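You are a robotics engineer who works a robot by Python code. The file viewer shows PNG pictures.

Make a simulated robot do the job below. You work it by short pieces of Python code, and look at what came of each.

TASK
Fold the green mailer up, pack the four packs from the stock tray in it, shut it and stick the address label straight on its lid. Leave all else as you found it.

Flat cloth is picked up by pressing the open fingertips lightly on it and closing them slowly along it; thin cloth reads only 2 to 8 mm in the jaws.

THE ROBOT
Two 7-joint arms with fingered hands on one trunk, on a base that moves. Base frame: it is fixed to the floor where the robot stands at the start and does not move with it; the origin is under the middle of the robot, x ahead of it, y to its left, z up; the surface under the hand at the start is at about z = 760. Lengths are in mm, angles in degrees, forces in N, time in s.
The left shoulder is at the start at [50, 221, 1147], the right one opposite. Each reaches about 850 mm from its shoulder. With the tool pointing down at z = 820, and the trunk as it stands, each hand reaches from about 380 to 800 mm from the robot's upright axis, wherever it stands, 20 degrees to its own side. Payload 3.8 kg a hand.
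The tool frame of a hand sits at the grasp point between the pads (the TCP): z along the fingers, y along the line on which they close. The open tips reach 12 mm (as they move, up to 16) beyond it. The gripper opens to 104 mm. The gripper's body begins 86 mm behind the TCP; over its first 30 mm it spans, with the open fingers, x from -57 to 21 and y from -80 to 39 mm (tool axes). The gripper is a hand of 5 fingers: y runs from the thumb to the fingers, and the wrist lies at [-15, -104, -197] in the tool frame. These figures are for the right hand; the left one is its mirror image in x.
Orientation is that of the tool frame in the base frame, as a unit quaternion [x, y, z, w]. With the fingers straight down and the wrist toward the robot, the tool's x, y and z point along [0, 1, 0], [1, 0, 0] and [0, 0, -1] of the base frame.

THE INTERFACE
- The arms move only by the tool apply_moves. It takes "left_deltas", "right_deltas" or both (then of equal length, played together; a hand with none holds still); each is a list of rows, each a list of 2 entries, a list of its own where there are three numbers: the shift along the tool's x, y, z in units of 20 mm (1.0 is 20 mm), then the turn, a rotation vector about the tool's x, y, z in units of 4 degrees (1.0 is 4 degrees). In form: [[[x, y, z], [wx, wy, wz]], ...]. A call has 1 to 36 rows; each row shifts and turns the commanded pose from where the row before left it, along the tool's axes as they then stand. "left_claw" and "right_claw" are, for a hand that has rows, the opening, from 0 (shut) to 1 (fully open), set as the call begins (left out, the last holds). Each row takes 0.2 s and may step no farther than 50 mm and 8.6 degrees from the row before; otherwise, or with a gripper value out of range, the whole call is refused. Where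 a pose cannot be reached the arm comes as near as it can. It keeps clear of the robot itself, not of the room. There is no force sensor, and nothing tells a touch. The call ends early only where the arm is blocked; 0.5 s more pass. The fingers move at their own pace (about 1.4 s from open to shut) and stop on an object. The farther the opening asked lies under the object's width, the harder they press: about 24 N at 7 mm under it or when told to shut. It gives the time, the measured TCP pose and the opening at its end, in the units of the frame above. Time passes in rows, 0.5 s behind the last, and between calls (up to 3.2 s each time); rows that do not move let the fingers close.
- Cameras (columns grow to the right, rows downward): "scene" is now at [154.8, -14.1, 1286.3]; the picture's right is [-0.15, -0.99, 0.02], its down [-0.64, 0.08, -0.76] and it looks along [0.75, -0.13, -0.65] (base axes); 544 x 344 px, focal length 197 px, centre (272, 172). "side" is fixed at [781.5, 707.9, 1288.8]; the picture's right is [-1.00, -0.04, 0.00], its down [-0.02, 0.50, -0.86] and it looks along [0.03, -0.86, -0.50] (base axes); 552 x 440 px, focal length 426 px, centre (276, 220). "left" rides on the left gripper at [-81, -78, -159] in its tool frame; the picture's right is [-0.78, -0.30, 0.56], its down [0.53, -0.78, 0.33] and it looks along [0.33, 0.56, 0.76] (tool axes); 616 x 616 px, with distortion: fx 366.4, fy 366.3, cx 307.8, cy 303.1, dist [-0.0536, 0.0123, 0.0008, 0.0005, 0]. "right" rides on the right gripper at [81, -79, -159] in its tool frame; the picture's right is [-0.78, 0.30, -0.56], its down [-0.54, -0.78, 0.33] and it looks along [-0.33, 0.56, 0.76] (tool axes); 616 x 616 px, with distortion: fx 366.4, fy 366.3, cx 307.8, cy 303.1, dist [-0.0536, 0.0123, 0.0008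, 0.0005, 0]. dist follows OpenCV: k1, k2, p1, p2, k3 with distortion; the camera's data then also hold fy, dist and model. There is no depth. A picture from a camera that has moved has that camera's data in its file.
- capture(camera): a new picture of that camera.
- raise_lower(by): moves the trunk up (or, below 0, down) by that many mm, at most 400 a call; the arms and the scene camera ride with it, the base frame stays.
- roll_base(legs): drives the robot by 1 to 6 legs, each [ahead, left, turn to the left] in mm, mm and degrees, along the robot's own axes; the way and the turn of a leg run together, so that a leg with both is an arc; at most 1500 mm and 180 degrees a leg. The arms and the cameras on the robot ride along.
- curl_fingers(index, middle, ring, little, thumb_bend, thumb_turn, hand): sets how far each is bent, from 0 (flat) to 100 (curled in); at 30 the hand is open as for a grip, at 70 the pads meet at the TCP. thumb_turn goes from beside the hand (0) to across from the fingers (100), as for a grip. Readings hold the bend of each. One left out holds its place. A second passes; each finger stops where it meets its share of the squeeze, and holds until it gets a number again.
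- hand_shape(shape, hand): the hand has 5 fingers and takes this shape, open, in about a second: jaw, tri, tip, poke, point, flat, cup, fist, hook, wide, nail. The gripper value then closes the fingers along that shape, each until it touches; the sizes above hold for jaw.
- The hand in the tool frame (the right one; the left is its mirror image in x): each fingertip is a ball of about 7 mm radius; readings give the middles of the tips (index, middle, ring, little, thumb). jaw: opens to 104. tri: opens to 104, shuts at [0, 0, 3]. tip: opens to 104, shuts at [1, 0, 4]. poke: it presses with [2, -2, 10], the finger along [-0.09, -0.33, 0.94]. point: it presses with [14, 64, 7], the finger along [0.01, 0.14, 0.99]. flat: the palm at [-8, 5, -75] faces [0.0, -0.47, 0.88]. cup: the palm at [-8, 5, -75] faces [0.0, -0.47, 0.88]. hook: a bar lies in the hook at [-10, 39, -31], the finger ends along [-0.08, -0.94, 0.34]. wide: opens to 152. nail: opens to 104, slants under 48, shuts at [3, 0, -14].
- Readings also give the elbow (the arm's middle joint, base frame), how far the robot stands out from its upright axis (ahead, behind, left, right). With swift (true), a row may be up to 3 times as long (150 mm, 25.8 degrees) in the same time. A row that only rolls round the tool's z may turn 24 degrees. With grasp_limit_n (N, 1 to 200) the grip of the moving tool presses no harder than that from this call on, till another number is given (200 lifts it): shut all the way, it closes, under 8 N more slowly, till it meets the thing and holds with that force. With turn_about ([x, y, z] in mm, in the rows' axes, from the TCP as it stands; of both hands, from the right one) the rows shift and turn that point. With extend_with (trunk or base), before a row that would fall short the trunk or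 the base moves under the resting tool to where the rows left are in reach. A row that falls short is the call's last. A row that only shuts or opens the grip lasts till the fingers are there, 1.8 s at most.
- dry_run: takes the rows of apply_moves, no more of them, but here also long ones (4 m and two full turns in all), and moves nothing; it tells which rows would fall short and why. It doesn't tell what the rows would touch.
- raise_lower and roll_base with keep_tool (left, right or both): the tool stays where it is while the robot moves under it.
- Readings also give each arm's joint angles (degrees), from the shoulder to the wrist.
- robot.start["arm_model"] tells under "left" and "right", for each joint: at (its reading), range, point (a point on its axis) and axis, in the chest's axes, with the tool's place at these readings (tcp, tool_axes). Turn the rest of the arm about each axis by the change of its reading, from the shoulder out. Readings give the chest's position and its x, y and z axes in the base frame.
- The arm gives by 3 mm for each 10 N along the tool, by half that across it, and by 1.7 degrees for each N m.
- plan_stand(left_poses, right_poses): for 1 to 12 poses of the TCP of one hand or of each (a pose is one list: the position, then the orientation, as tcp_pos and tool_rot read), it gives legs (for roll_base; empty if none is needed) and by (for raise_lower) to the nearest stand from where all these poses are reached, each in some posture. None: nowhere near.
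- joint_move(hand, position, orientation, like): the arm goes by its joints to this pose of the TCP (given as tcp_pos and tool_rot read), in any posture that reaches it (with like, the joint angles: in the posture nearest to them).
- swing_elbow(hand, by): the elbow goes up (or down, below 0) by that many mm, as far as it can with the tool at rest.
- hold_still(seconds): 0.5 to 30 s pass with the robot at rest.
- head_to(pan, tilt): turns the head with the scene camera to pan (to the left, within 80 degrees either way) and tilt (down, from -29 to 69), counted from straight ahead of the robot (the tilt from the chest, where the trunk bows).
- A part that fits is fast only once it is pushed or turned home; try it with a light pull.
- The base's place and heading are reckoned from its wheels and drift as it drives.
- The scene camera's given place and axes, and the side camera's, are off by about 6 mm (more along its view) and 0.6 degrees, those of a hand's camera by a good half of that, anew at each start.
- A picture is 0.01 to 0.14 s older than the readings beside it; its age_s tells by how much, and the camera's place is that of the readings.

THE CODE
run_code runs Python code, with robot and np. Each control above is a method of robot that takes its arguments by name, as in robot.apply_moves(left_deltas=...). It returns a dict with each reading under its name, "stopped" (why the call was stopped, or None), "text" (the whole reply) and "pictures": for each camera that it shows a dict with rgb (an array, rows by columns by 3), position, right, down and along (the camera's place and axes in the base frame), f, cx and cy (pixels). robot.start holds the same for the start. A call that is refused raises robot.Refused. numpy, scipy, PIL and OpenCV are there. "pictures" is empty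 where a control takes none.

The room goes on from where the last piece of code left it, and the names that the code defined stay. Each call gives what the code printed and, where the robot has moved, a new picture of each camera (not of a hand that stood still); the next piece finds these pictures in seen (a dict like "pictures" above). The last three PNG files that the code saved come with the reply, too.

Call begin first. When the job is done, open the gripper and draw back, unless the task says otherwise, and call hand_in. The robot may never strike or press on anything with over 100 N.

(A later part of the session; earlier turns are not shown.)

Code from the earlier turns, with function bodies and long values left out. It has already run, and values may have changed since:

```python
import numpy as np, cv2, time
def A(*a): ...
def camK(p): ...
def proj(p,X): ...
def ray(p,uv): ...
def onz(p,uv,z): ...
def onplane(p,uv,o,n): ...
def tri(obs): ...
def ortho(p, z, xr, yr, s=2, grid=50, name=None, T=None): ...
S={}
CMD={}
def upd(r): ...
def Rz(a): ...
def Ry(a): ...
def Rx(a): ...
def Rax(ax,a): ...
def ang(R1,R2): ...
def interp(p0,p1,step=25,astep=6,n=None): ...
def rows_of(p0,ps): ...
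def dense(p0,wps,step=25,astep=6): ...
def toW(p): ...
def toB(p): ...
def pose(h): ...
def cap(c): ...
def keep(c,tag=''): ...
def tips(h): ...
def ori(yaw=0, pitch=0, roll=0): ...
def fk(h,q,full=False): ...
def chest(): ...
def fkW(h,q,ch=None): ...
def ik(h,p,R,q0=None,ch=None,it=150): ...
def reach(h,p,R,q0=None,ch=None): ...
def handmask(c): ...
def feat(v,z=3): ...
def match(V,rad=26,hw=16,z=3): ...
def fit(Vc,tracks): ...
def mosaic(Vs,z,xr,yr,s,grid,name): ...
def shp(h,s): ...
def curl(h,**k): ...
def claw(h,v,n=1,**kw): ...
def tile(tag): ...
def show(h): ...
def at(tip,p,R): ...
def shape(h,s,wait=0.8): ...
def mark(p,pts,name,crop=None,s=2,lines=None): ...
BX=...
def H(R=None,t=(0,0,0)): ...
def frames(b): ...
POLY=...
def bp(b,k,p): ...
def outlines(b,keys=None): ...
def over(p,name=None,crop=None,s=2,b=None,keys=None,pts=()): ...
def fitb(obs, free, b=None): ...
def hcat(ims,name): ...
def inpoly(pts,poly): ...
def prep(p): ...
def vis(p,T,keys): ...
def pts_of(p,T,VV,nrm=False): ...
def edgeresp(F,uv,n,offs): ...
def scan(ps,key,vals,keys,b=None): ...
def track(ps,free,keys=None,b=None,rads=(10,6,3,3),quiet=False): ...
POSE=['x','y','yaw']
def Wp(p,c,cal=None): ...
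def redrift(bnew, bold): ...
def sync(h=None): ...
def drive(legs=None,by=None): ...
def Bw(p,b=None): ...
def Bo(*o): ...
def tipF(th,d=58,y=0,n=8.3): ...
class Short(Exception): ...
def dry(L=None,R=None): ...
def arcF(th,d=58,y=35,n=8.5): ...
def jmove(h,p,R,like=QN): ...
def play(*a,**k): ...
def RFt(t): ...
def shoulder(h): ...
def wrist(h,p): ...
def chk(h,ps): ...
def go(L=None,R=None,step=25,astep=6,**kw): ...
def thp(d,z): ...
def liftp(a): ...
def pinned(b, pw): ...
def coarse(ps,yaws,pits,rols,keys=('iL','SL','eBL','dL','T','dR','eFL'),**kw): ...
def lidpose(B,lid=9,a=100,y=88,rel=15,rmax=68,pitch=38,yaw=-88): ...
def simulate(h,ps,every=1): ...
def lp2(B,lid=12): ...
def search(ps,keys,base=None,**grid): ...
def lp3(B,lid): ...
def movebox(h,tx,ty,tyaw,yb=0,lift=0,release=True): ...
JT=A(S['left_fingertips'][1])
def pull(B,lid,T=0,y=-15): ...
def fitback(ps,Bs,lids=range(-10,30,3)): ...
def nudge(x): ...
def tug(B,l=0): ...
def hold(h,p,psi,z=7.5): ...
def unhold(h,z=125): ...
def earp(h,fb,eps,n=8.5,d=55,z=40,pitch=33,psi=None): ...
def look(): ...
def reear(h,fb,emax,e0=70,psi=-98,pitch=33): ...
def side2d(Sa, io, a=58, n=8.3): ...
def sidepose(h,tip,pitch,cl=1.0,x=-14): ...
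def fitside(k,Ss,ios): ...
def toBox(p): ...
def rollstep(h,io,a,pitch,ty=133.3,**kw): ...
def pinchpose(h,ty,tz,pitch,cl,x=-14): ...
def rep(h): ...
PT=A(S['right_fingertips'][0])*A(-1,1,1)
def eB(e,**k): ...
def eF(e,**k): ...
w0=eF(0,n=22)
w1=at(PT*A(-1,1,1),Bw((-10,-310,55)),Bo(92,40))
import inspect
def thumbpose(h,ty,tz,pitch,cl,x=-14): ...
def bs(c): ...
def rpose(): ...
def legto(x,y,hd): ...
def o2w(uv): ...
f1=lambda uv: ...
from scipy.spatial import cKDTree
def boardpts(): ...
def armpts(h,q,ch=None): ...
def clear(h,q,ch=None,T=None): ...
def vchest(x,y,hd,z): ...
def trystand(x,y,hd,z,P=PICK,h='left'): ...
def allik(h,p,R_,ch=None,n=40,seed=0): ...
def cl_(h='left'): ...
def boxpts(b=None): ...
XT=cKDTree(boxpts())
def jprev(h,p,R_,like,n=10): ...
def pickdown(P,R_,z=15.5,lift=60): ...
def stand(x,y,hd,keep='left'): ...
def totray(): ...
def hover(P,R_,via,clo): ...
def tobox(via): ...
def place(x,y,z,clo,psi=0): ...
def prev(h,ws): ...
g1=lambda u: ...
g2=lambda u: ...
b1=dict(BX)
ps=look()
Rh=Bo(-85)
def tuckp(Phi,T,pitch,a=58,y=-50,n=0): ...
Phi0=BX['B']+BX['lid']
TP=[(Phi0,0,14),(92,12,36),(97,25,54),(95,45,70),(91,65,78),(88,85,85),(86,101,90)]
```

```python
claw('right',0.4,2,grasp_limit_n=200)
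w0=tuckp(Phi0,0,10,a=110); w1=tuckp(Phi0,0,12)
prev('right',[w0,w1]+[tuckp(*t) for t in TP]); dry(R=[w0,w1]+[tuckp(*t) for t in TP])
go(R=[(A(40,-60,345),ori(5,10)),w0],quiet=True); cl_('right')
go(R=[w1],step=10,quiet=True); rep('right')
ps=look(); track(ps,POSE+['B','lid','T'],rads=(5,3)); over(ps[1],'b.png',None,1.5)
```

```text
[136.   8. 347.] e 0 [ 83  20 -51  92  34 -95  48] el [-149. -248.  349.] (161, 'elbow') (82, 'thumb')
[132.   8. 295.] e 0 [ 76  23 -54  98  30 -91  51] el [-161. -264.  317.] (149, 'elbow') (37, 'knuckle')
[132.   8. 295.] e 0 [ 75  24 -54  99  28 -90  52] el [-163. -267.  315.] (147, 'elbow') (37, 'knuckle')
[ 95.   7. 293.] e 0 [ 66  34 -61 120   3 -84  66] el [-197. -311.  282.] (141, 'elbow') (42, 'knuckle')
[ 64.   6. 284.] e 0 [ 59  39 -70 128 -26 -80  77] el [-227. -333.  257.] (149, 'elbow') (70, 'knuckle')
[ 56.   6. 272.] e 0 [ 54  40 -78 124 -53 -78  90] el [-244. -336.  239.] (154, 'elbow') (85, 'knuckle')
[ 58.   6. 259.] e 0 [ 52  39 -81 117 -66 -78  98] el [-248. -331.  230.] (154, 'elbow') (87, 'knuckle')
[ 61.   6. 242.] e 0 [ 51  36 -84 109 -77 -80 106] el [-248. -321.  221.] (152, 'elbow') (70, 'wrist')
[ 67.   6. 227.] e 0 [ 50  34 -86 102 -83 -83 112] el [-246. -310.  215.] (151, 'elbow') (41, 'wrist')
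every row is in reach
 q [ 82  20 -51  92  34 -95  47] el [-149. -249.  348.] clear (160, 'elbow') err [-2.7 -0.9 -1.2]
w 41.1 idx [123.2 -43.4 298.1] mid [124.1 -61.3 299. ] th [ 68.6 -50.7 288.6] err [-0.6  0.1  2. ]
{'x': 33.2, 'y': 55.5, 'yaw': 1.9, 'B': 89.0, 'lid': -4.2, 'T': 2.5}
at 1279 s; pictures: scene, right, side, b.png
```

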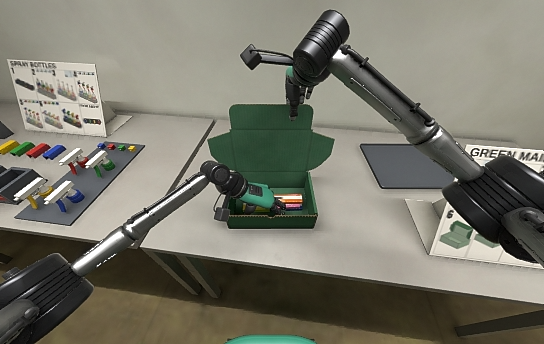

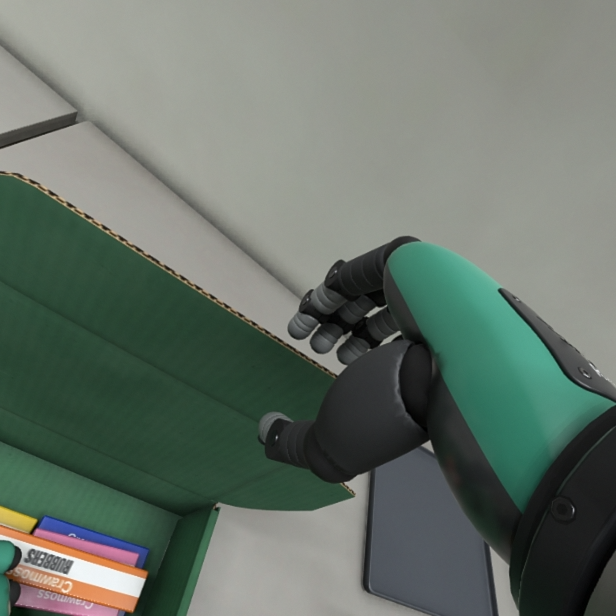

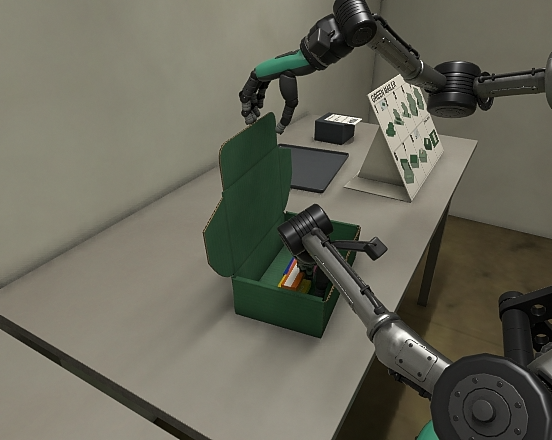

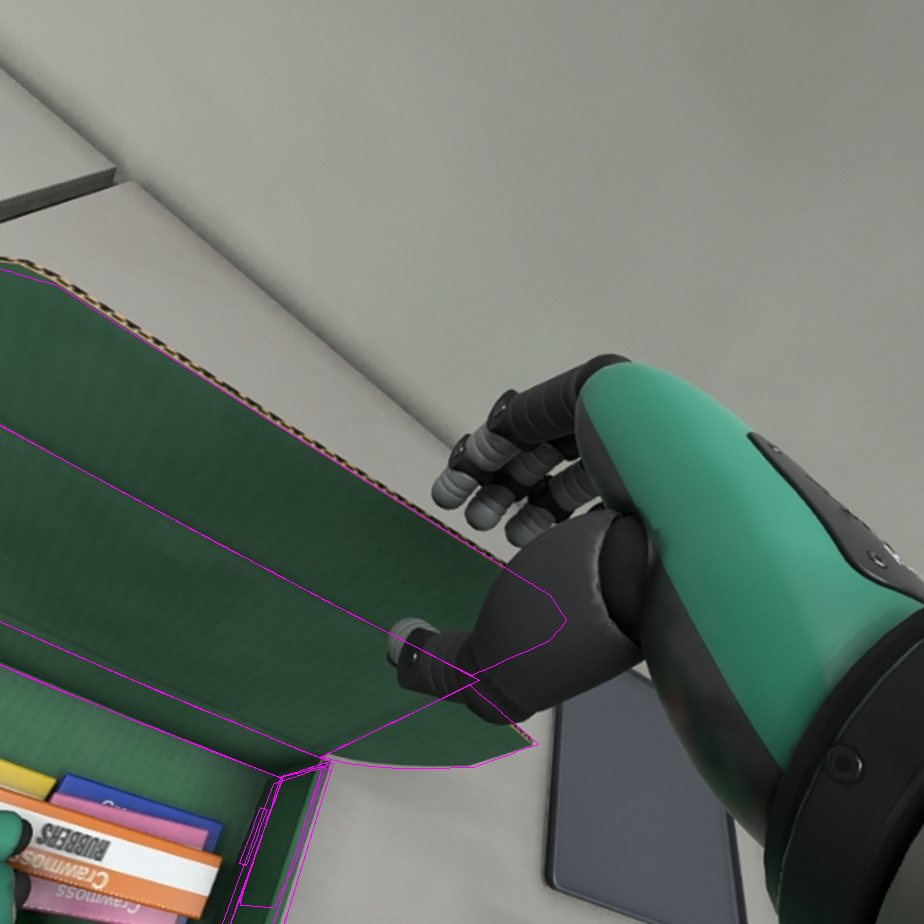

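```python
shape('right','tri',0.6)
go(R=[tuckp(85,2,12,a=56)],step=4,quiet=True)
claw('right',0,3); rep('right')
def lidfit(keys=('B','lid','T'),**sc):
    ps=look()
    if sc: search(ps,[k for k in ('lid','T','dL','dR')],**sc)
    track(ps,POSE+list(keys),rads=(6,4,3)); return ps
go(R=[tuckp(92,12,34,a=56),tuckp(97,25,52,a=56)],step=5,astep=3,quiet=True); rep('right')
ps=lidfit(lid=np.arange(-6,30,3),T=np.arange(0,40,4)); over(ps[0],'a.png',(170,0,400,340),3); over(ps[1],'b.png',None,1.5)
```

```text
right tri [[8.3, 58.9, 3.2], [-9.4, 59.6, 4.2], [-25.1, -7.2, -55.2], [-36.9, -8.3, -60.8], [0.0, -59.0, 2.1]]
w 0.0 idx [102.1 -44.  291.4] mid [101.6 -59.5 291.1] th [ 89.6 -49.6 290.6] err [0.4 0.3 1.5]
w 0.0 idx [ 36.3 -40.7 287.4] mid [ 35.8 -58.1 287.3] th [ 25.7 -49.6 277.9] err [-0.5  1.6  3. ]
{'x': 33.5, 'y': 55.5, 'yaw': 2.1, 'B': 87.8, 'lid': 13.6, 'T': 16.9}
at 1289 s; pictures: scene, right, side, a.png, b.png
```

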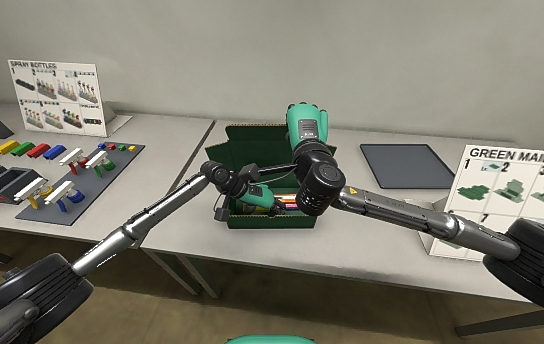

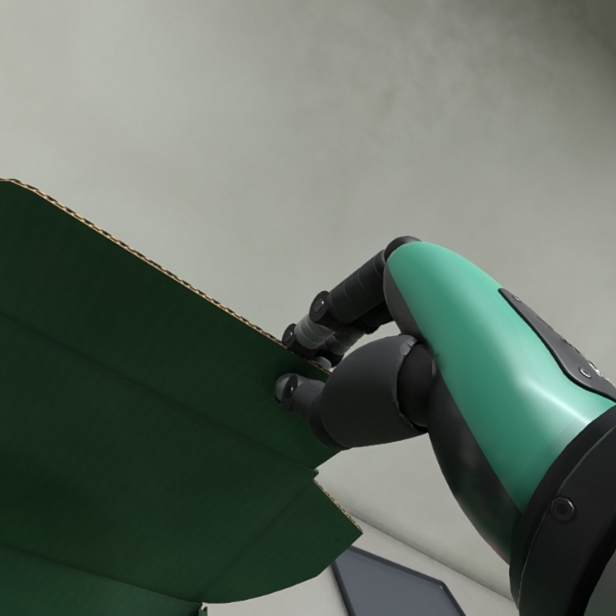

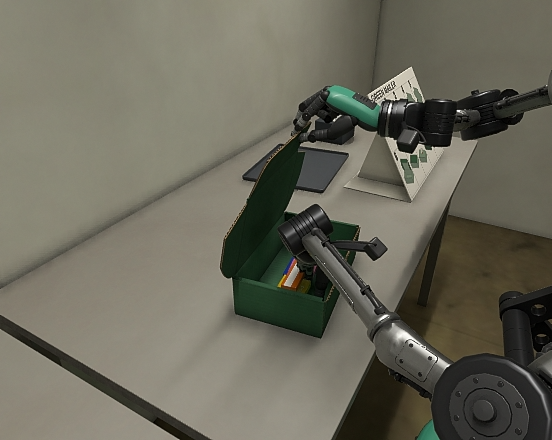

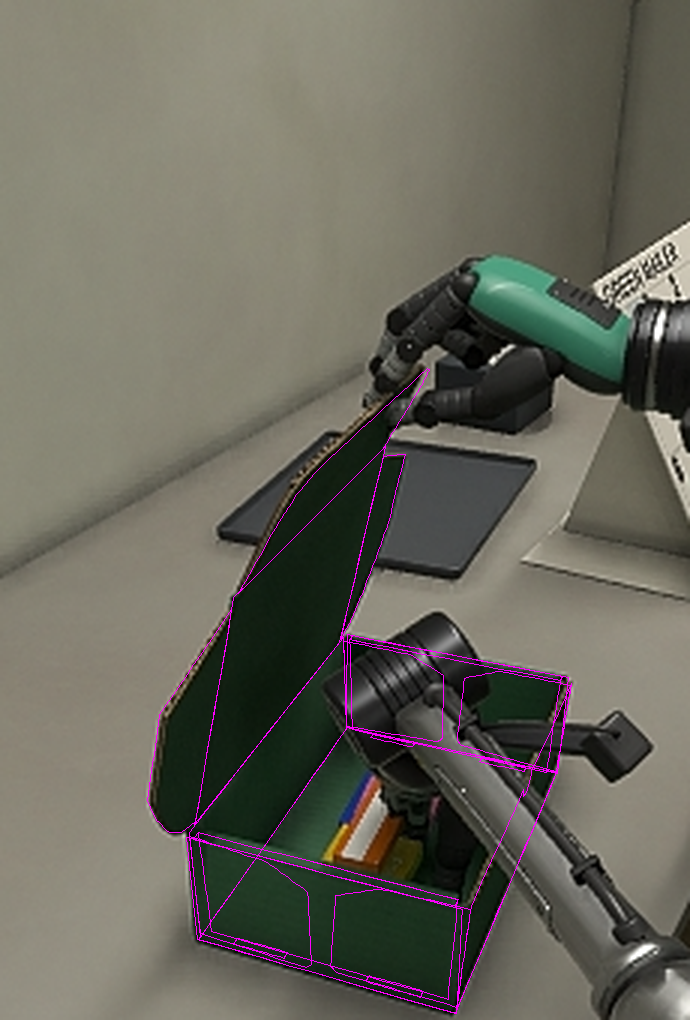

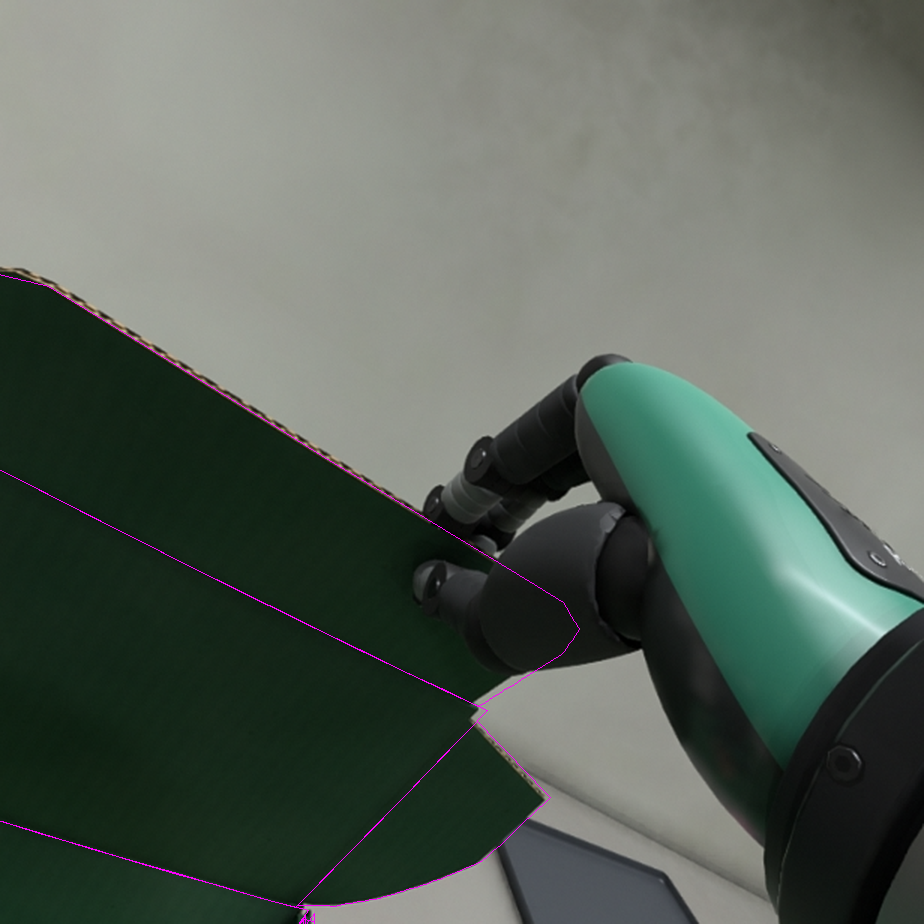

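```python
go(R=[tuckp(96,36,62,a=56),tuckp(95,46,70,a=56)],step=4,astep=3,quiet=True); rep('right')
ps=lidfit(lid=np.arange(-6,30,3),T=np.arange(10,60,4))
if BX['T']>30:
    go(R=[tuckp(93,56,75,a=56),tuckp(91,66,79,a=56)],step=4,astep=3,quiet=True); rep('right')
    ps=lidfit(lid=np.arange(-6,30,3),T=np.arange(30,80,4))
over(ps[0],'a.png',(170,0,400,340),3); over(ps[1],'b.png',None,1.5)
```

```text
w 0.0 idx [ 24.5 -40.3 279.8] mid [ 24.1 -55.6 279.2] th [ 18.7 -48.3 268.2] err [-3.9  1.9  5.9]
{'x': 33.4, 'y': 56.1, 'yaw': 1.9, 'B': 88.7, 'lid': 11.1, 'T': 39.0}
w 0.0 idx [ 26.1 -39.2 263.8] mid [ 27.1 -57.  264. ] th [ 22.7 -48.2 253.1] err [-1.6  0.8  4.4]
{'x': 33.3, 'y': 57.0, 'yaw': 2.1, 'B': 89.9, 'lid': 1.3, 'T': 67.0}
at 1292 s; pictures: scene, right, side, a.png, b.png
```

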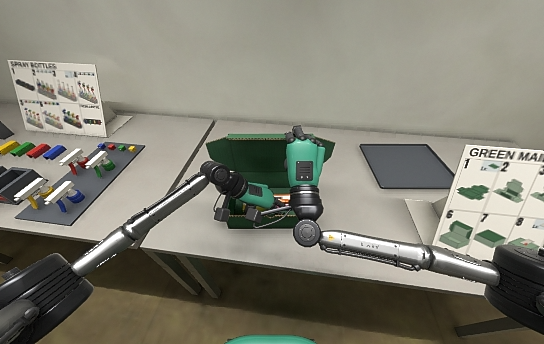

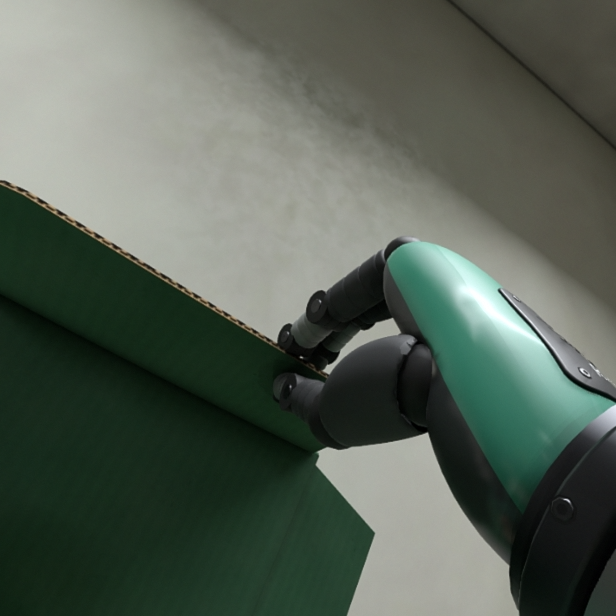

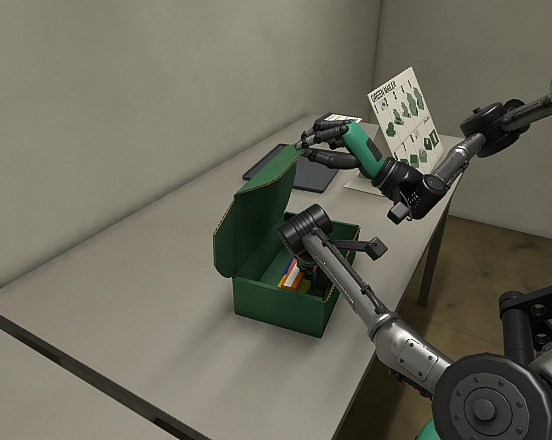

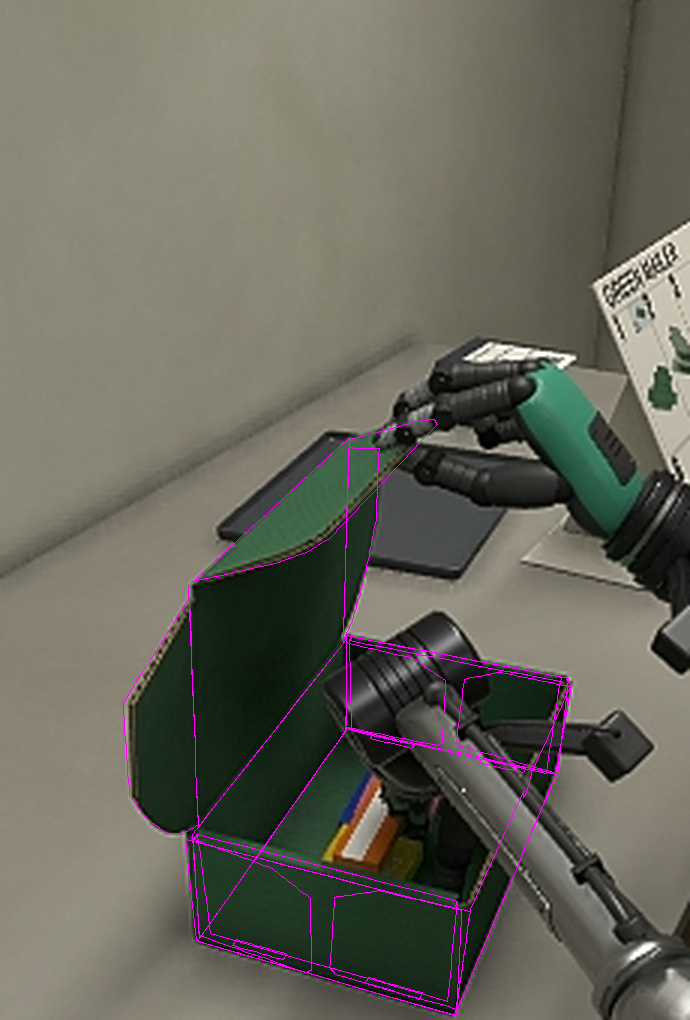

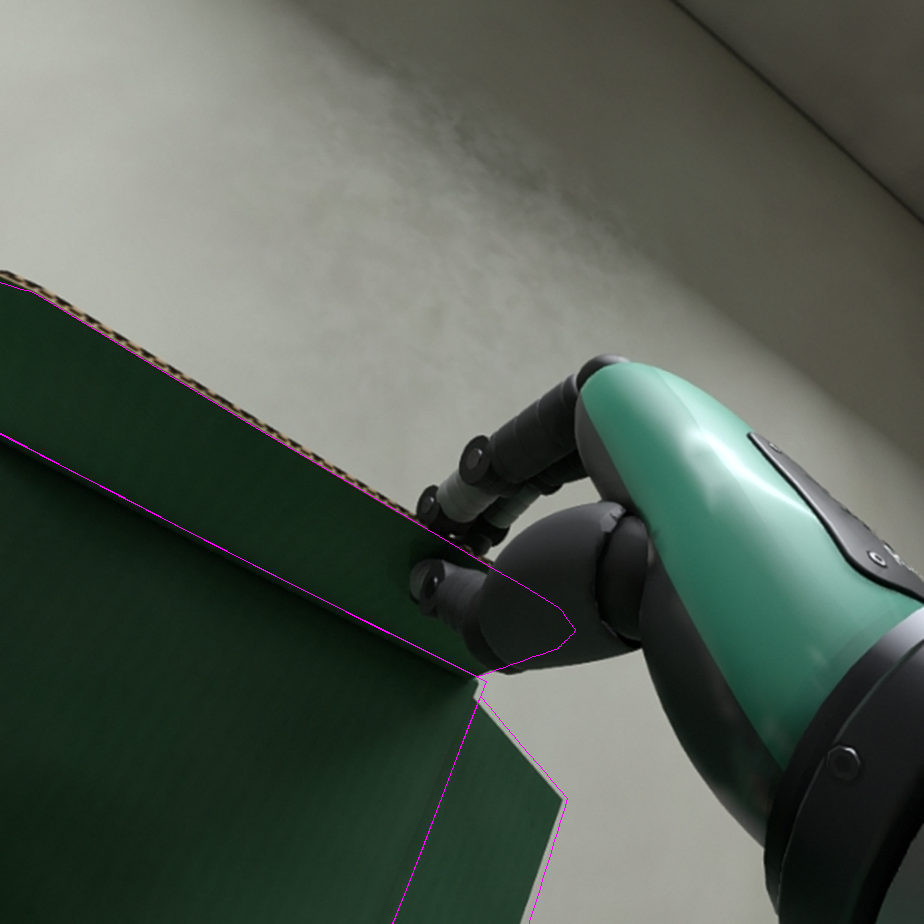

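```python
go(R=[tuckp(89,80,84,a=56),tuckp(87,97,88,a=56)],step=4,astep=3,quiet=True); rep('right')
ps=lidfit(lid=np.arange(-15,15,3),T=np.arange(75,115,4)); over(ps[0],'a.png',(170,0,400,340),3)
go(R=[tuckp(88,82,80,a=56),tuckp(88,68,68,a=56)],step=5,astep=4,quiet=True)
claw('right',0.35,3)
go(R=[tuckp(88,68,62,a=120)],step=12,quiet=True)
ps=lidfit(lid=np.arange(-15,15,3),T=np.arange(40,100,4)); over(ps[0],'b.png',(170,0,400,340),3)
```

```text
w 0.0 idx [ 32.4 -37.7 237.2] mid [ 32.2 -55.5 237.8] th [ 32.1 -47.  225.2] err [-0.4  2.2  3.7]
{'x': 33.8, 'y': 58.9, 'yaw': 2.5, 'B': 91.3, 'lid': -4.4, 'T': 97.8}
{'x': 34.5, 'y': 58.1, 'yaw': 3.3, 'B': 89.8, 'lid': -2.0, 'T': 61.9}
at 1299 s; pictures: scene, right, side, a.png, b.png
```

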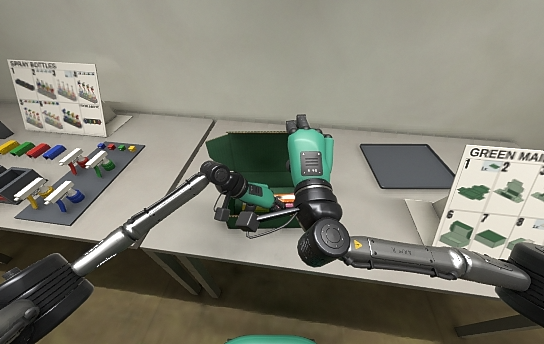

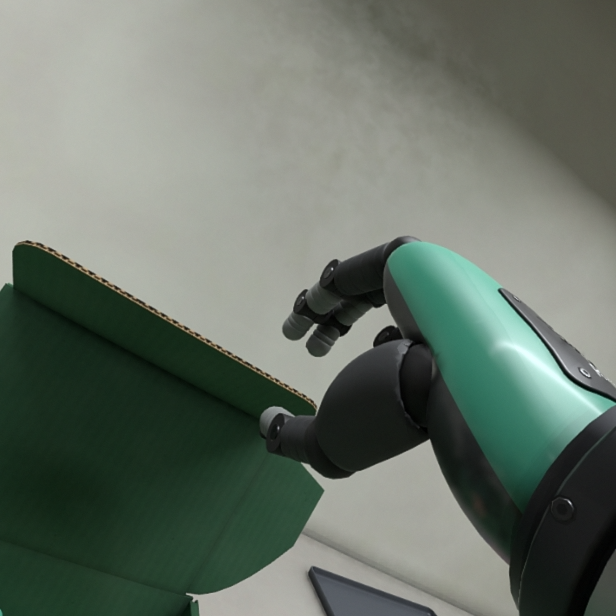

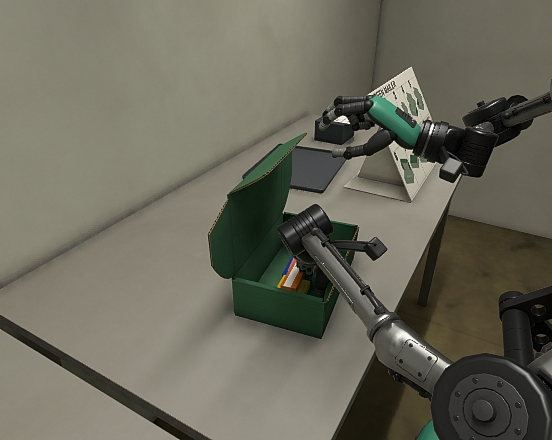

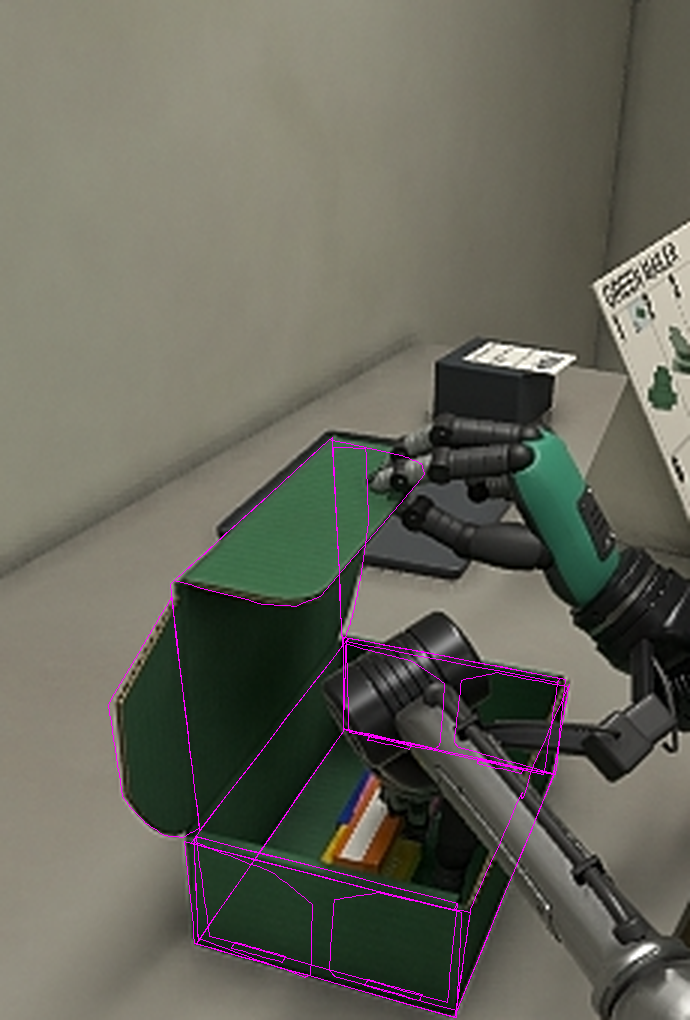

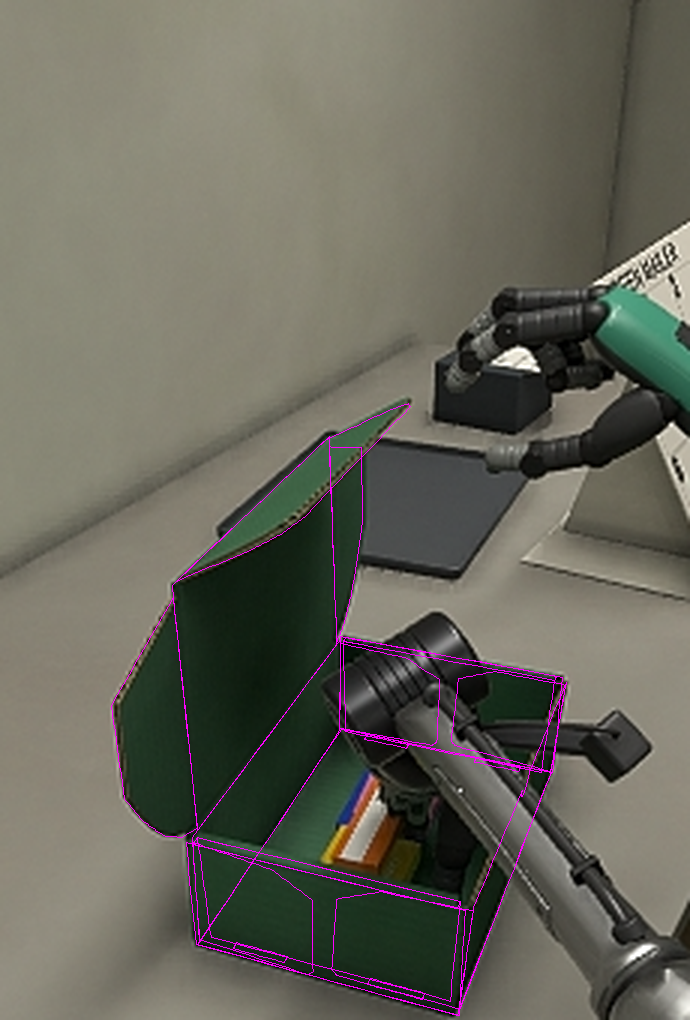

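```python
go(R=[(A(-60,-130,280),ori(10,45))],quiet=True)
go(L=[(Bw((-50,28,25)),Rh)],step=6,quiet=True); go(L=[(Bw((-53,28,97)),Rh),(Bw((-95,60,125)),Rh)],step=15,quiet=True); sync()
ps=lidfit(('F','B','lid','T','dL','dR'))
def handshake(h,th):
    s=1 if h=='left' else -1; t=np.radians(th)
    z=A(np.sin(t),-s*np.cos(t),0); y=A(np.cos(t),s*np.sin(t),0)
    return Rz(BX['yaw'])@np.column_stack([np.cross(y,z),y,z])
def dustp(h,d,th,c=54,a=97,n=0,b=None):
    s=1 if h=='left' else -1; k='dL' if s>0 else 'dR'; cc=dict(b or BX); cc[k]=d
    return at(A(0,0,3.3),bp(cc,k,(a,s*c,n)),handshake(h,th))
DP=[(0,20),(15,38),(30,50),(50,60),(75,66),(100,70)]
for h in ('left','right'):
    s=1 if h=='left' else -1
    w=dustp(h,0,20,c=115); ws=[(w[0]+A(-70,s*10,20),w[1]),w]+[dustp(h,*x) for x in DP]
    prev(h,ws); dry(**{'L' if s>0 else 'R':ws})
```

```text
Traceback (most recent call last):
  File "code167", line 1, in <module>
    go(R=[(A(-60,-130,280),ori(10,45))],quiet=True)
    ~~^^^^^^^^^^^^^^^^^^^^^^^^^^^^^^^^^^^^^^^^^^^^^
  File "code37", line 14, in go
    if r: chk('right',r)
          ~~~^^^^^^^^^^^
  File "code37", line 7, in chk
    if min(d)<min(246,d0-1) or max(d)>max(612,d0+1): raise Short('%s wrist distance %s'%(h,np.round(d)))
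                                                     ^^^^^^^^^^^^^^^^^^^^^^^^^^^^^^^^^^^^^^^^^^^^^^^^^^^
Short: right wrist distance [268. 247. 227. 209. 194. 181. 172.]
at 1299 s; pictures: none, as the robot has not moved
```

```python
go(R=[(A(15,-30,325),ori(5,50)),(A(40,-150,315),ori(30,35))],quiet=True); cl_('right')
go(L=[(Bw((-50,28,25)),Rh)],step=6,quiet=True); go(L=[(Bw((-53,28,97)),Rh),(Bw((-95,60,125)),Rh)],step=15,quiet=True); sync()
ps=lidfit(('F','B','lid','T','dL','dR'))
def handshake(h,th):
    s=1 if h=='left' else -1; t=np.radians(th)
    z=A(np.sin(t),-s*np.cos(t),0); y=A(np.cos(t),s*np.sin(t),0)
    return Rz(BX['yaw'])@np.column_stack([np.cross(y,z),y,z])
def dustp(h,d,th,c=54,a=97,n=0,b=None):
    s=1 if h=='left' else -1; k='dL' if s>0 else 'dR'; cc=dict(b or BX); cc[k]=d
    return at(A(0,0,3.3),bp(cc,k,(a,s*c,n)),handshake(h,th))
DP=[(0,20),(15,38),(30,50),(50,60),(75,66),(100,70)]
for h in ('left','right'):
    s=1 if h=='left' else -1
    w=dustp(h,0,20,c=115); ws=[(w[0]+A(-70,s*10,20),w[1]),w]+[dustp(h,*x) for x in DP]
    prev(h,ws); dry(**{'L' if s>0 else 'R':ws})
```

```text
q [ 63  88 -53 130  60 -25  33] el [-384. -464.  397.] clear (190, 'flange') err [-1.9  0.5  2. ]
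{'x': 34.4, 'y': 58.7, 'yaw': 2.6, 'F': 87.6, 'B': 88.2, 'lid': 1.9, 'T': 57.2, 'dL': 0.1, 'dR': -1.6}
[ 34. 305. 196.] e 0 [ -7  44   5 108 129 -23   5] el [-466.  469.  192.] (704, 'thumb') (133, 'knuckle')
[104. 295. 176.] e 0 [ 11  39  -7  92 127 -25   3] el [-397.  450.  177.] (695, 'thumb') (101, 'thumb')
[107. 234. 176.] e 0 [ 14  39 -16  97 122 -15   7] el [-387.  444.  174.] (634, 'thumb') (42, 'knuckle')
[ 92. 231. 176.] e 0 [ 12  48 -30 110 126  21   8] el [-400.  475.  199.] (608, 'thumb') (47, 'knuckle')
[ 79. 224. 176.] e 0 [ 10  44 -34 115 128  40  -1] el [-404.  458.  182.] (586, 'thumb') (55, 'knuckle')
[ 65. 211. 176.] e 0 [  9  36 -37 117 124  53  -7] el [-407.  424.  157.] (549, 'wrist') (62, 'flange')
[ 55. 190. 176.] e 0 [ 10  29 -40 117 118  61 -10] el [-405.  390.  138.] (507, 'wrist') (48, 'palm')
[ 55. 166. 176.] e 0 [ 12  22 -43 113 114  67 -12] el [-396.  357.  126.] (469, 'wrist') (40, 'palm')
every row is in reach
[  55. -180.  196.] e 0 [ -1  56  -8 105 161 -18 -19] el [-419. -415.  233.] (34, 'flange') (105, 'knuckle')
[ 125. -170.  176.] e 0 [ 20  50 -24  88 157 -21 -17] el [-352. -389.  216.] (3, 'wrist') (80, 'thumb')
[ 123. -109.  176.] e 0 [ 22  46 -29  93 155 -13 -18] el [-344. -374.  204.] (63, 'wrist') (20, 'knuckle')
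[ 108. -107.  176.] e 0 [  8  36 -19 108 149  10 -25] el [-393. -340.  162.] (131, 'wrist') (25, 'knuckle')
[  94. -102.  176.] e 0 [  2  24 -16 114 139  22 -29] el [-424. -286.  130.] (176, 'palm') (38, 'knuckle')
[ 79. -90. 176.] e 0 [ -3  10 -16 116 124  28 -30] el [-450. -221.  113.] (192, 'knuckle') (55, 'knuckle')
[ 67. -70. 176.] e 0 [ -5   1 -19 116 110  32 -27] el [-463. -174.  111.] (217, 'knuckle') (45, 'palm')
[ 65. -46. 176.] e 0 [ -5  -5 -22 113 100  37 -23] el [-462. -142.  113.] (245, 'knuckle') (39, 'palm')
every row is in reach
at 1305 s; pictures: scene, right, left, side
```

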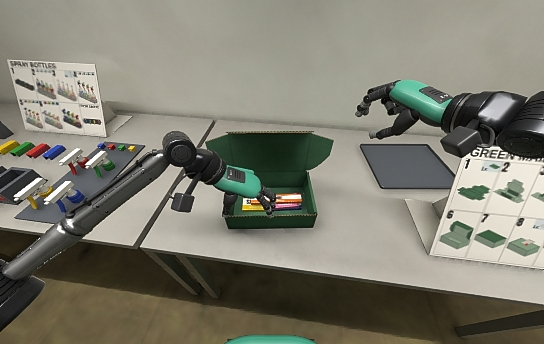

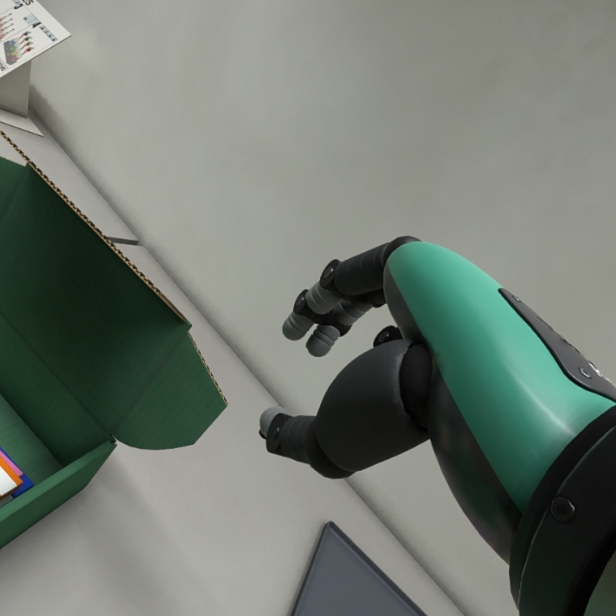

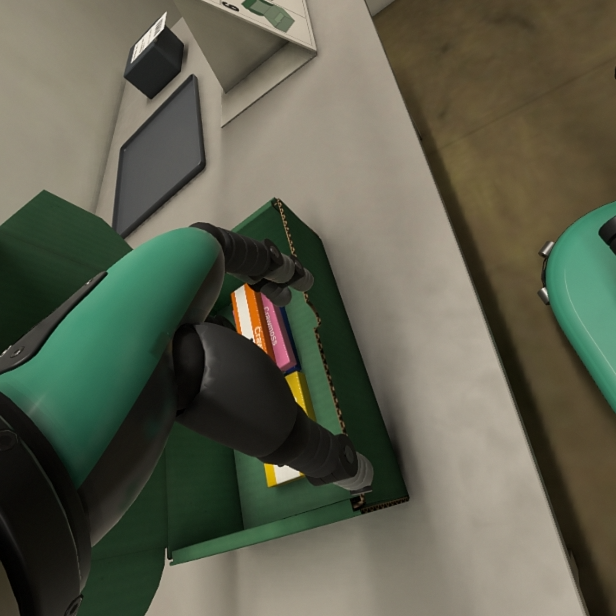

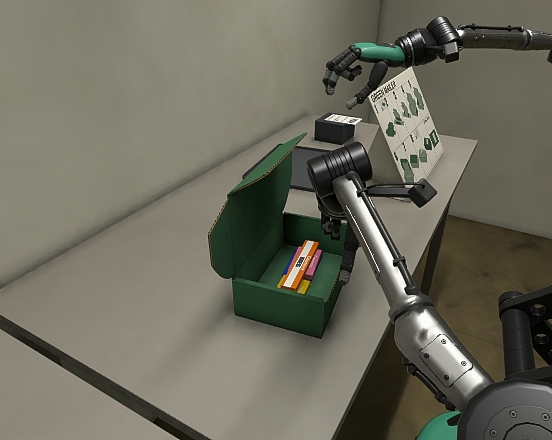

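```python
def prevd(h,ws,step=60,astep=20):
    q=A(S[h+'_joint angles']); p0=CMD[h]; worst=[(999,),(999,)]
    for w in ws:
        for p in interp(p0,w,20,6):
            q,e=ik(h,p[0],p[1],q); a=clear(h,q); b=clear(h,q,T=XT)
            worst=[min(worst[0],a+(np.round(p[0]).tolist(),)),min(worst[1],b+(np.round(p[0]).tolist(),))]
        p0=w
    print(h,'board',worst[0],'box',worst[1],'end q',np.round(q).astype(int),'e %.0f'%e)
def boxpts(b=None):
    b=b or BX; P=[]
    for k in ('lid','T','dL','dR'):
        pl=np.array(POLY[k],float); c=pl.mean(0)
        for i in range(len(pl)):
            for t in np.linspace(0,1,12):
                e=pl[i]+(pl[(i+1)%len(pl)]-pl[i])*t
                for f in (1,0.75,0.5,0.25): P.append(bp(b,k,(*(c+(e-c)*f),0)))
    for x in np.arange(-80,81,10):
        for y in (-124,124): P.append(Bw((x,y,80),b))
    for y in np.arange(-120,121,10): P.append(Bw((-82,y,78),b))
    return np.array(P)
XT=cKDTree(boxpts())
wR=dustp('right',0,26); wL=dustp('left',0,26)
WR=[(wR[0]+A(-10,-10,125),wR[1]),wR]; WL=[(Bw((-70,190,170)),Bo(-60,15)),(wL[0]+A(-25,25,110),wL[1]),(wL[0]+A(0,0,70),wL[1]),wL]
prevd('right',WR); prevd('left',WL); dry(R=WR); dry(L=WL)
```

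```text
right board (83, 'wrist', [122.0, -109.0, 176.0]) box (29, 'knuckle', [122.0, -109.0, 176.0]) end q [ 22  49 -33  98  39   6 100] e 0
left board (454, 'knuckle', [-64.0, 128.0, 131.0]) box (28, 'knuckle', [107.0, 234.0, 176.0]) end q [ 10  37 -15 101 102  -8  25] e 0
every row is in reach
every row is in reach
at 1305 s; pictures: scene, side
```

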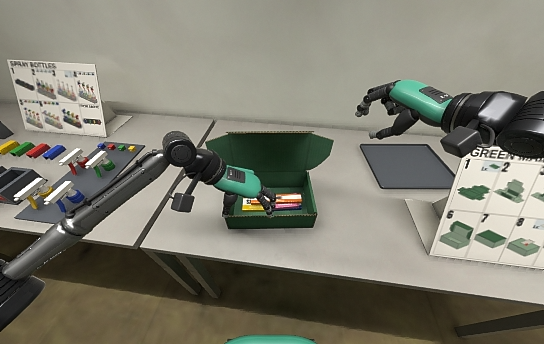

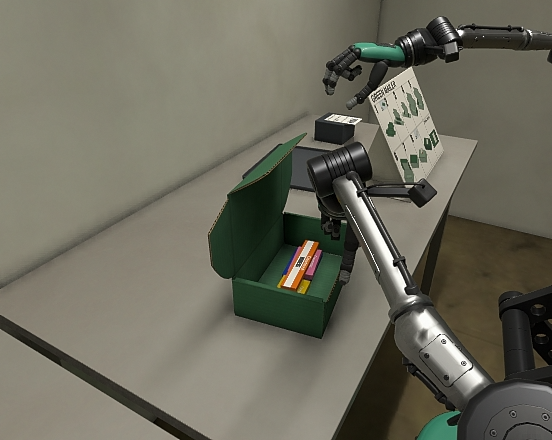

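```python
go(L=WL[:2],lc=0.35,quiet=True,grasp_limit_n=200); cl_()
go(R=WR[:1],rc=0.35,quiet=True); cl_('right')
go(L=[WL[2]],R=[(wR[0]+A(0,0,70),wR[1])],step=15,quiet=True)
ps=lidfit(('B','lid','T','dL','dR'))
go(L=[dustp('left',0,26)],R=[dustp('right',0,26)],step=12,quiet=True); rep('left'); rep('right'); cl_(); cl_('right')
ps=lidfit(('B','lid','T','dL','dR')); over(ps[1],'a.png',None,1.5); over(ps[3],'b.png',None,1.5)
```

```text
q [ 27  73 -36 116 128  11  32] el [-388.  544.  313.] clear (654, 'thumb') err [ 2.9  0.6 -0.3]
 q [ 23  56 -21 112  46 -10 102] el [-351. -406.  244.] clear (104, 'wrist') err [0.5 0.5 1.2]
{'x': 34.0, 'y': 58.5, 'yaw': 3.2, 'B': 89.2, 'lid': -0.5, 'T': 59.2, 'dL': -2.4, 'dR': 1.1}
w 37.1 idx [108.4 179.5 183.1] mid [108.2 179.5 166. ] th [ 61.6 158.4 175.5] err [ 2.3  0.7 -1. ]
w 36.0 idx [ 108.3 -176.9  185. ] mid [ 108.1 -177.8  165.8] th [  61.4 -156.8  174.1] err [ 2.2  1.  -1.3]
 q [ 11  37 -15 100 104  -8  23] el [-397.  436.  169.] clear (628, 'thumb') err [ 2.3  0.8 -1. ]
 q [ 25  50 -37  96  44   7  97] el [-338. -390.  217.] clear (82, 'wrist') err [ 2.1  1.1 -1.3]
{'x': 34.4, 'y': 58.1, 'yaw': 3.1, 'B': 89.2, 'lid': -0.6, 'T': 60.2, 'dL': -0.7, 'dR': 0.8}
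at 1317 s; pictures: scene, right, left, side, a.png, b.png
```

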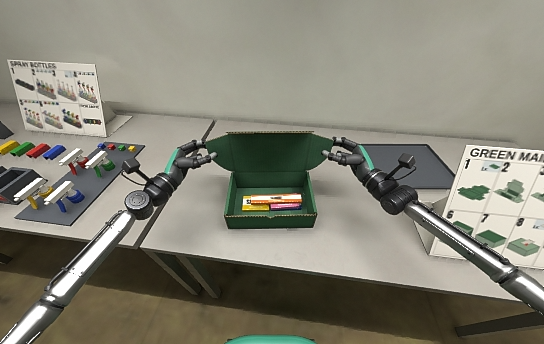

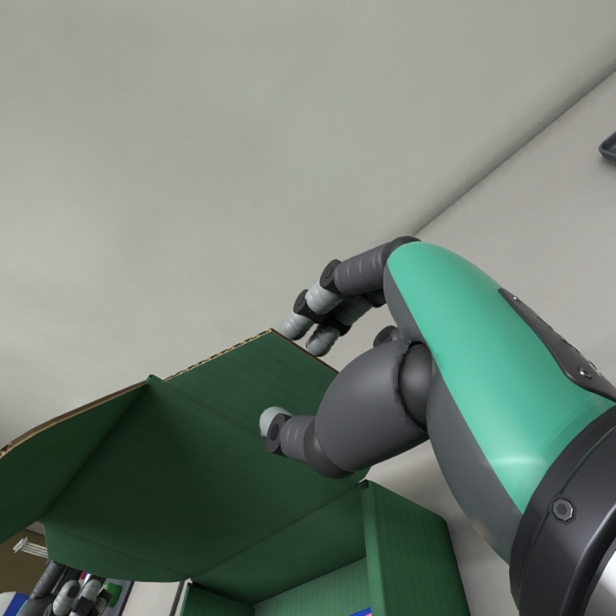

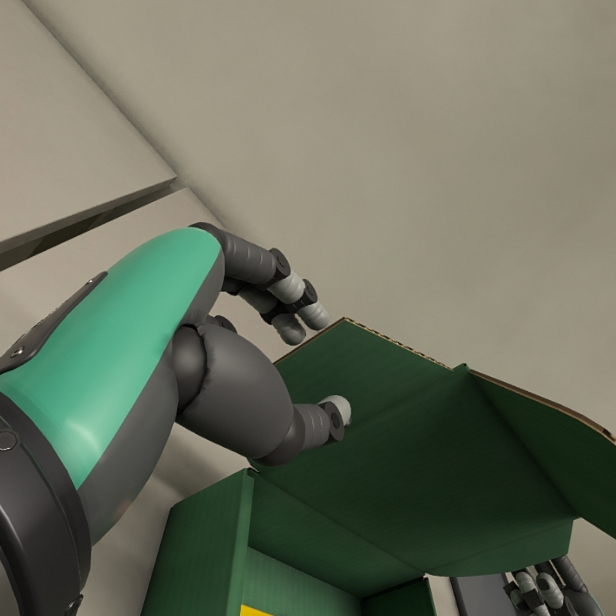

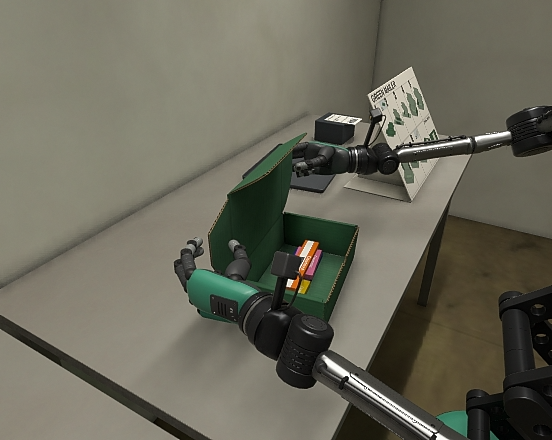

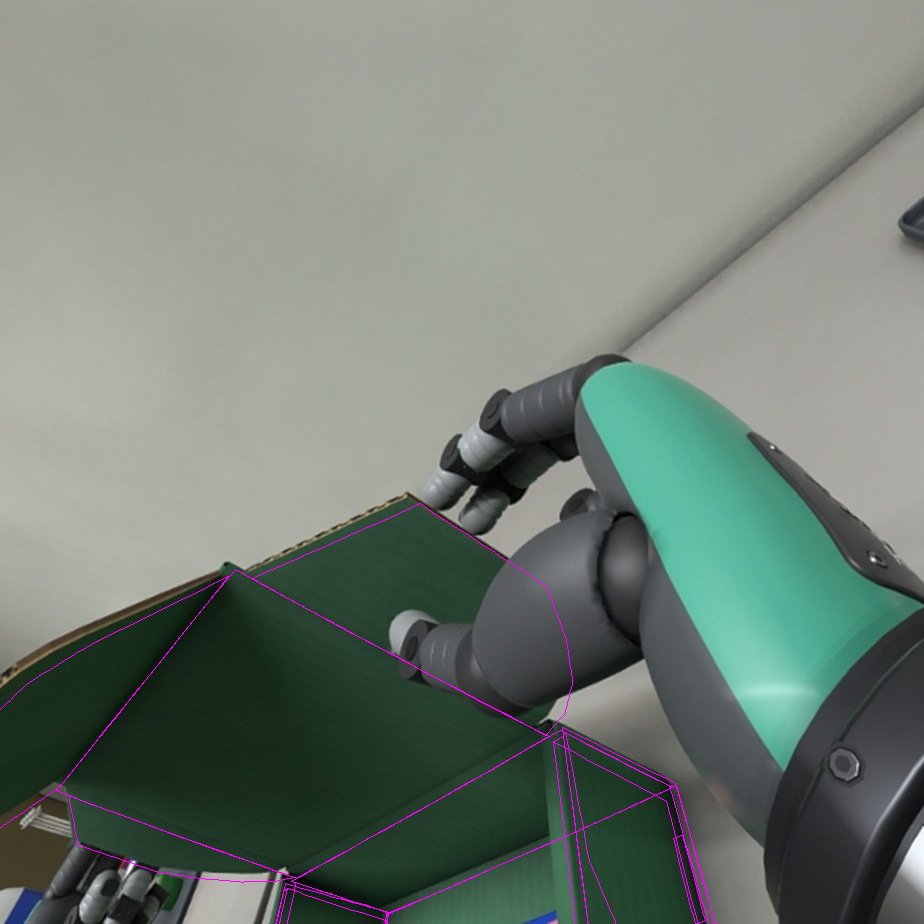

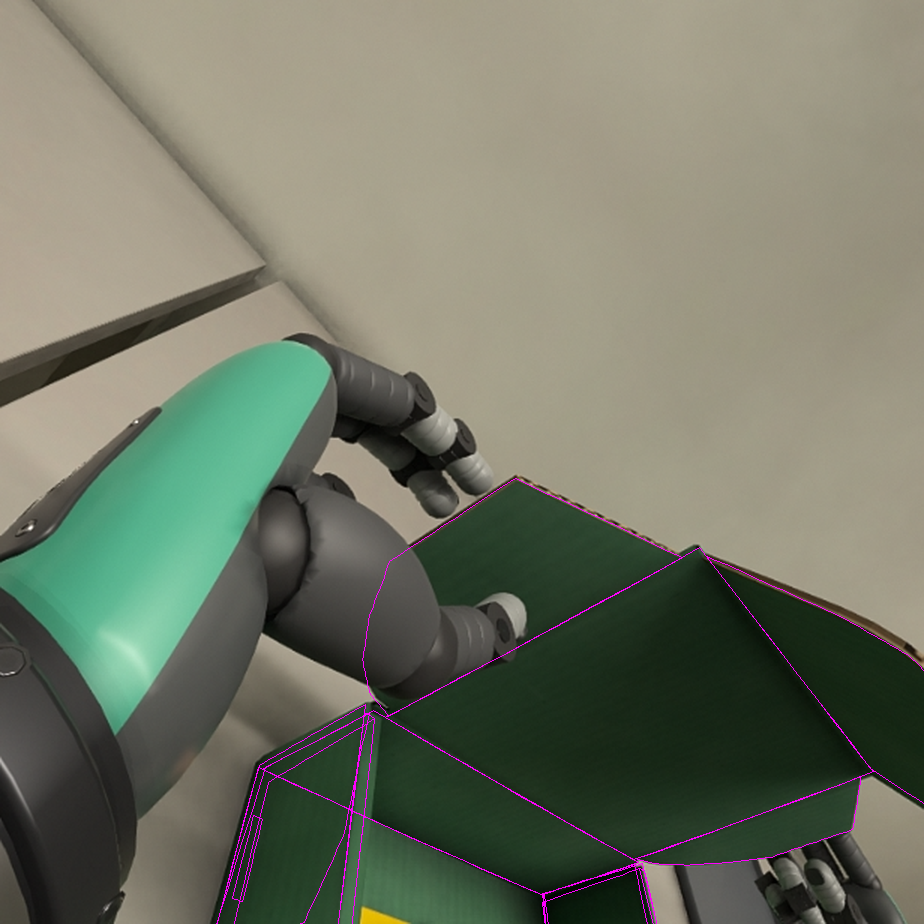

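```python
B0_=dict(BX)
play([CMD['left']]*3,[CMD['right']]*3,lc=0.0,rc=0.0,quiet=True); rep('left'); rep('right')
def both(f,xs,**kw): go(L=[f('left',*x) for x in xs],R=[f('right',*x) for x in xs],**kw)
fd=lambda h,d,th: dustp(h,d,th,b=B0_)
both(fd,[(15,38),(30,50)],step=4,astep=3,quiet=True); rep('left'); rep('right')
ps=lidfit(('B','lid','T','dL','dR'),dL=np.arange(0,50,5),dR=np.arange(0,50,5))
if min(BX['dL'],BX['dR'])>10:
    both(fd,[(40,56),(52,60)],step=4,astep=3,quiet=True); rep('left'); rep('right')
    ps=lidfit(('B','lid','T','dL','dR'),dL=np.arange(20,70,5),dR=np.arange(20,70,5))
over(ps[2],'a.png',(170,90,380,250),5)
```

```text
w 0.0 idx [ 89.  169.9 182.9] mid [ 88.7 171.  166.8] th [ 76.4 166.6 176.1] err [ 2.2 -0.3 -0.5]
w 0.4 idx [  90.5 -167.9  186.3] mid [  89.8 -169.   165.5] th [  77.3 -164.1  175.8] err [ 1.9  1.4 -1. ]
w 0.0 idx [ 60.5 165.8 185.2] mid [ 61.5 167.1 169.3] th [ 50.4 157.5 176.9] err [ 0.9  1.6 -0.3]
w 0.8 idx [  62.  -164.6  180.9] mid [  65.  -165.   169.7] th [  53.9 -156.3  175.8] err [3.2 0.9 0.5]
{'x': 32.2, 'y': 56.6, 'yaw': 4.6, 'B': 89.5, 'lid': 0.2, 'T': 60.9, 'dL': 26.6, 'dR': 29.1}
w 0.0 idx [ 52.8 154.8 185.8] mid [ 52.8 156.7 164. ] th [ 45.8 146.6 174.4] err [ 3.9  3.4 -1.7]
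w 0.3 idx [  44.2 -152.4  185.2] mid [  43.3 -153.   169.8] th [  36.8 -143.6  176.8] err [1.9 0.1 1.1]
{'x': 33.0, 'y': 57.0, 'yaw': 3.8, 'B': 88.9, 'lid': 0.6, 'T': 61.0, 'dL': 50.6, 'dR': 53.2}
at 1325 s; pictures: scene, right, left, side, a.png
```

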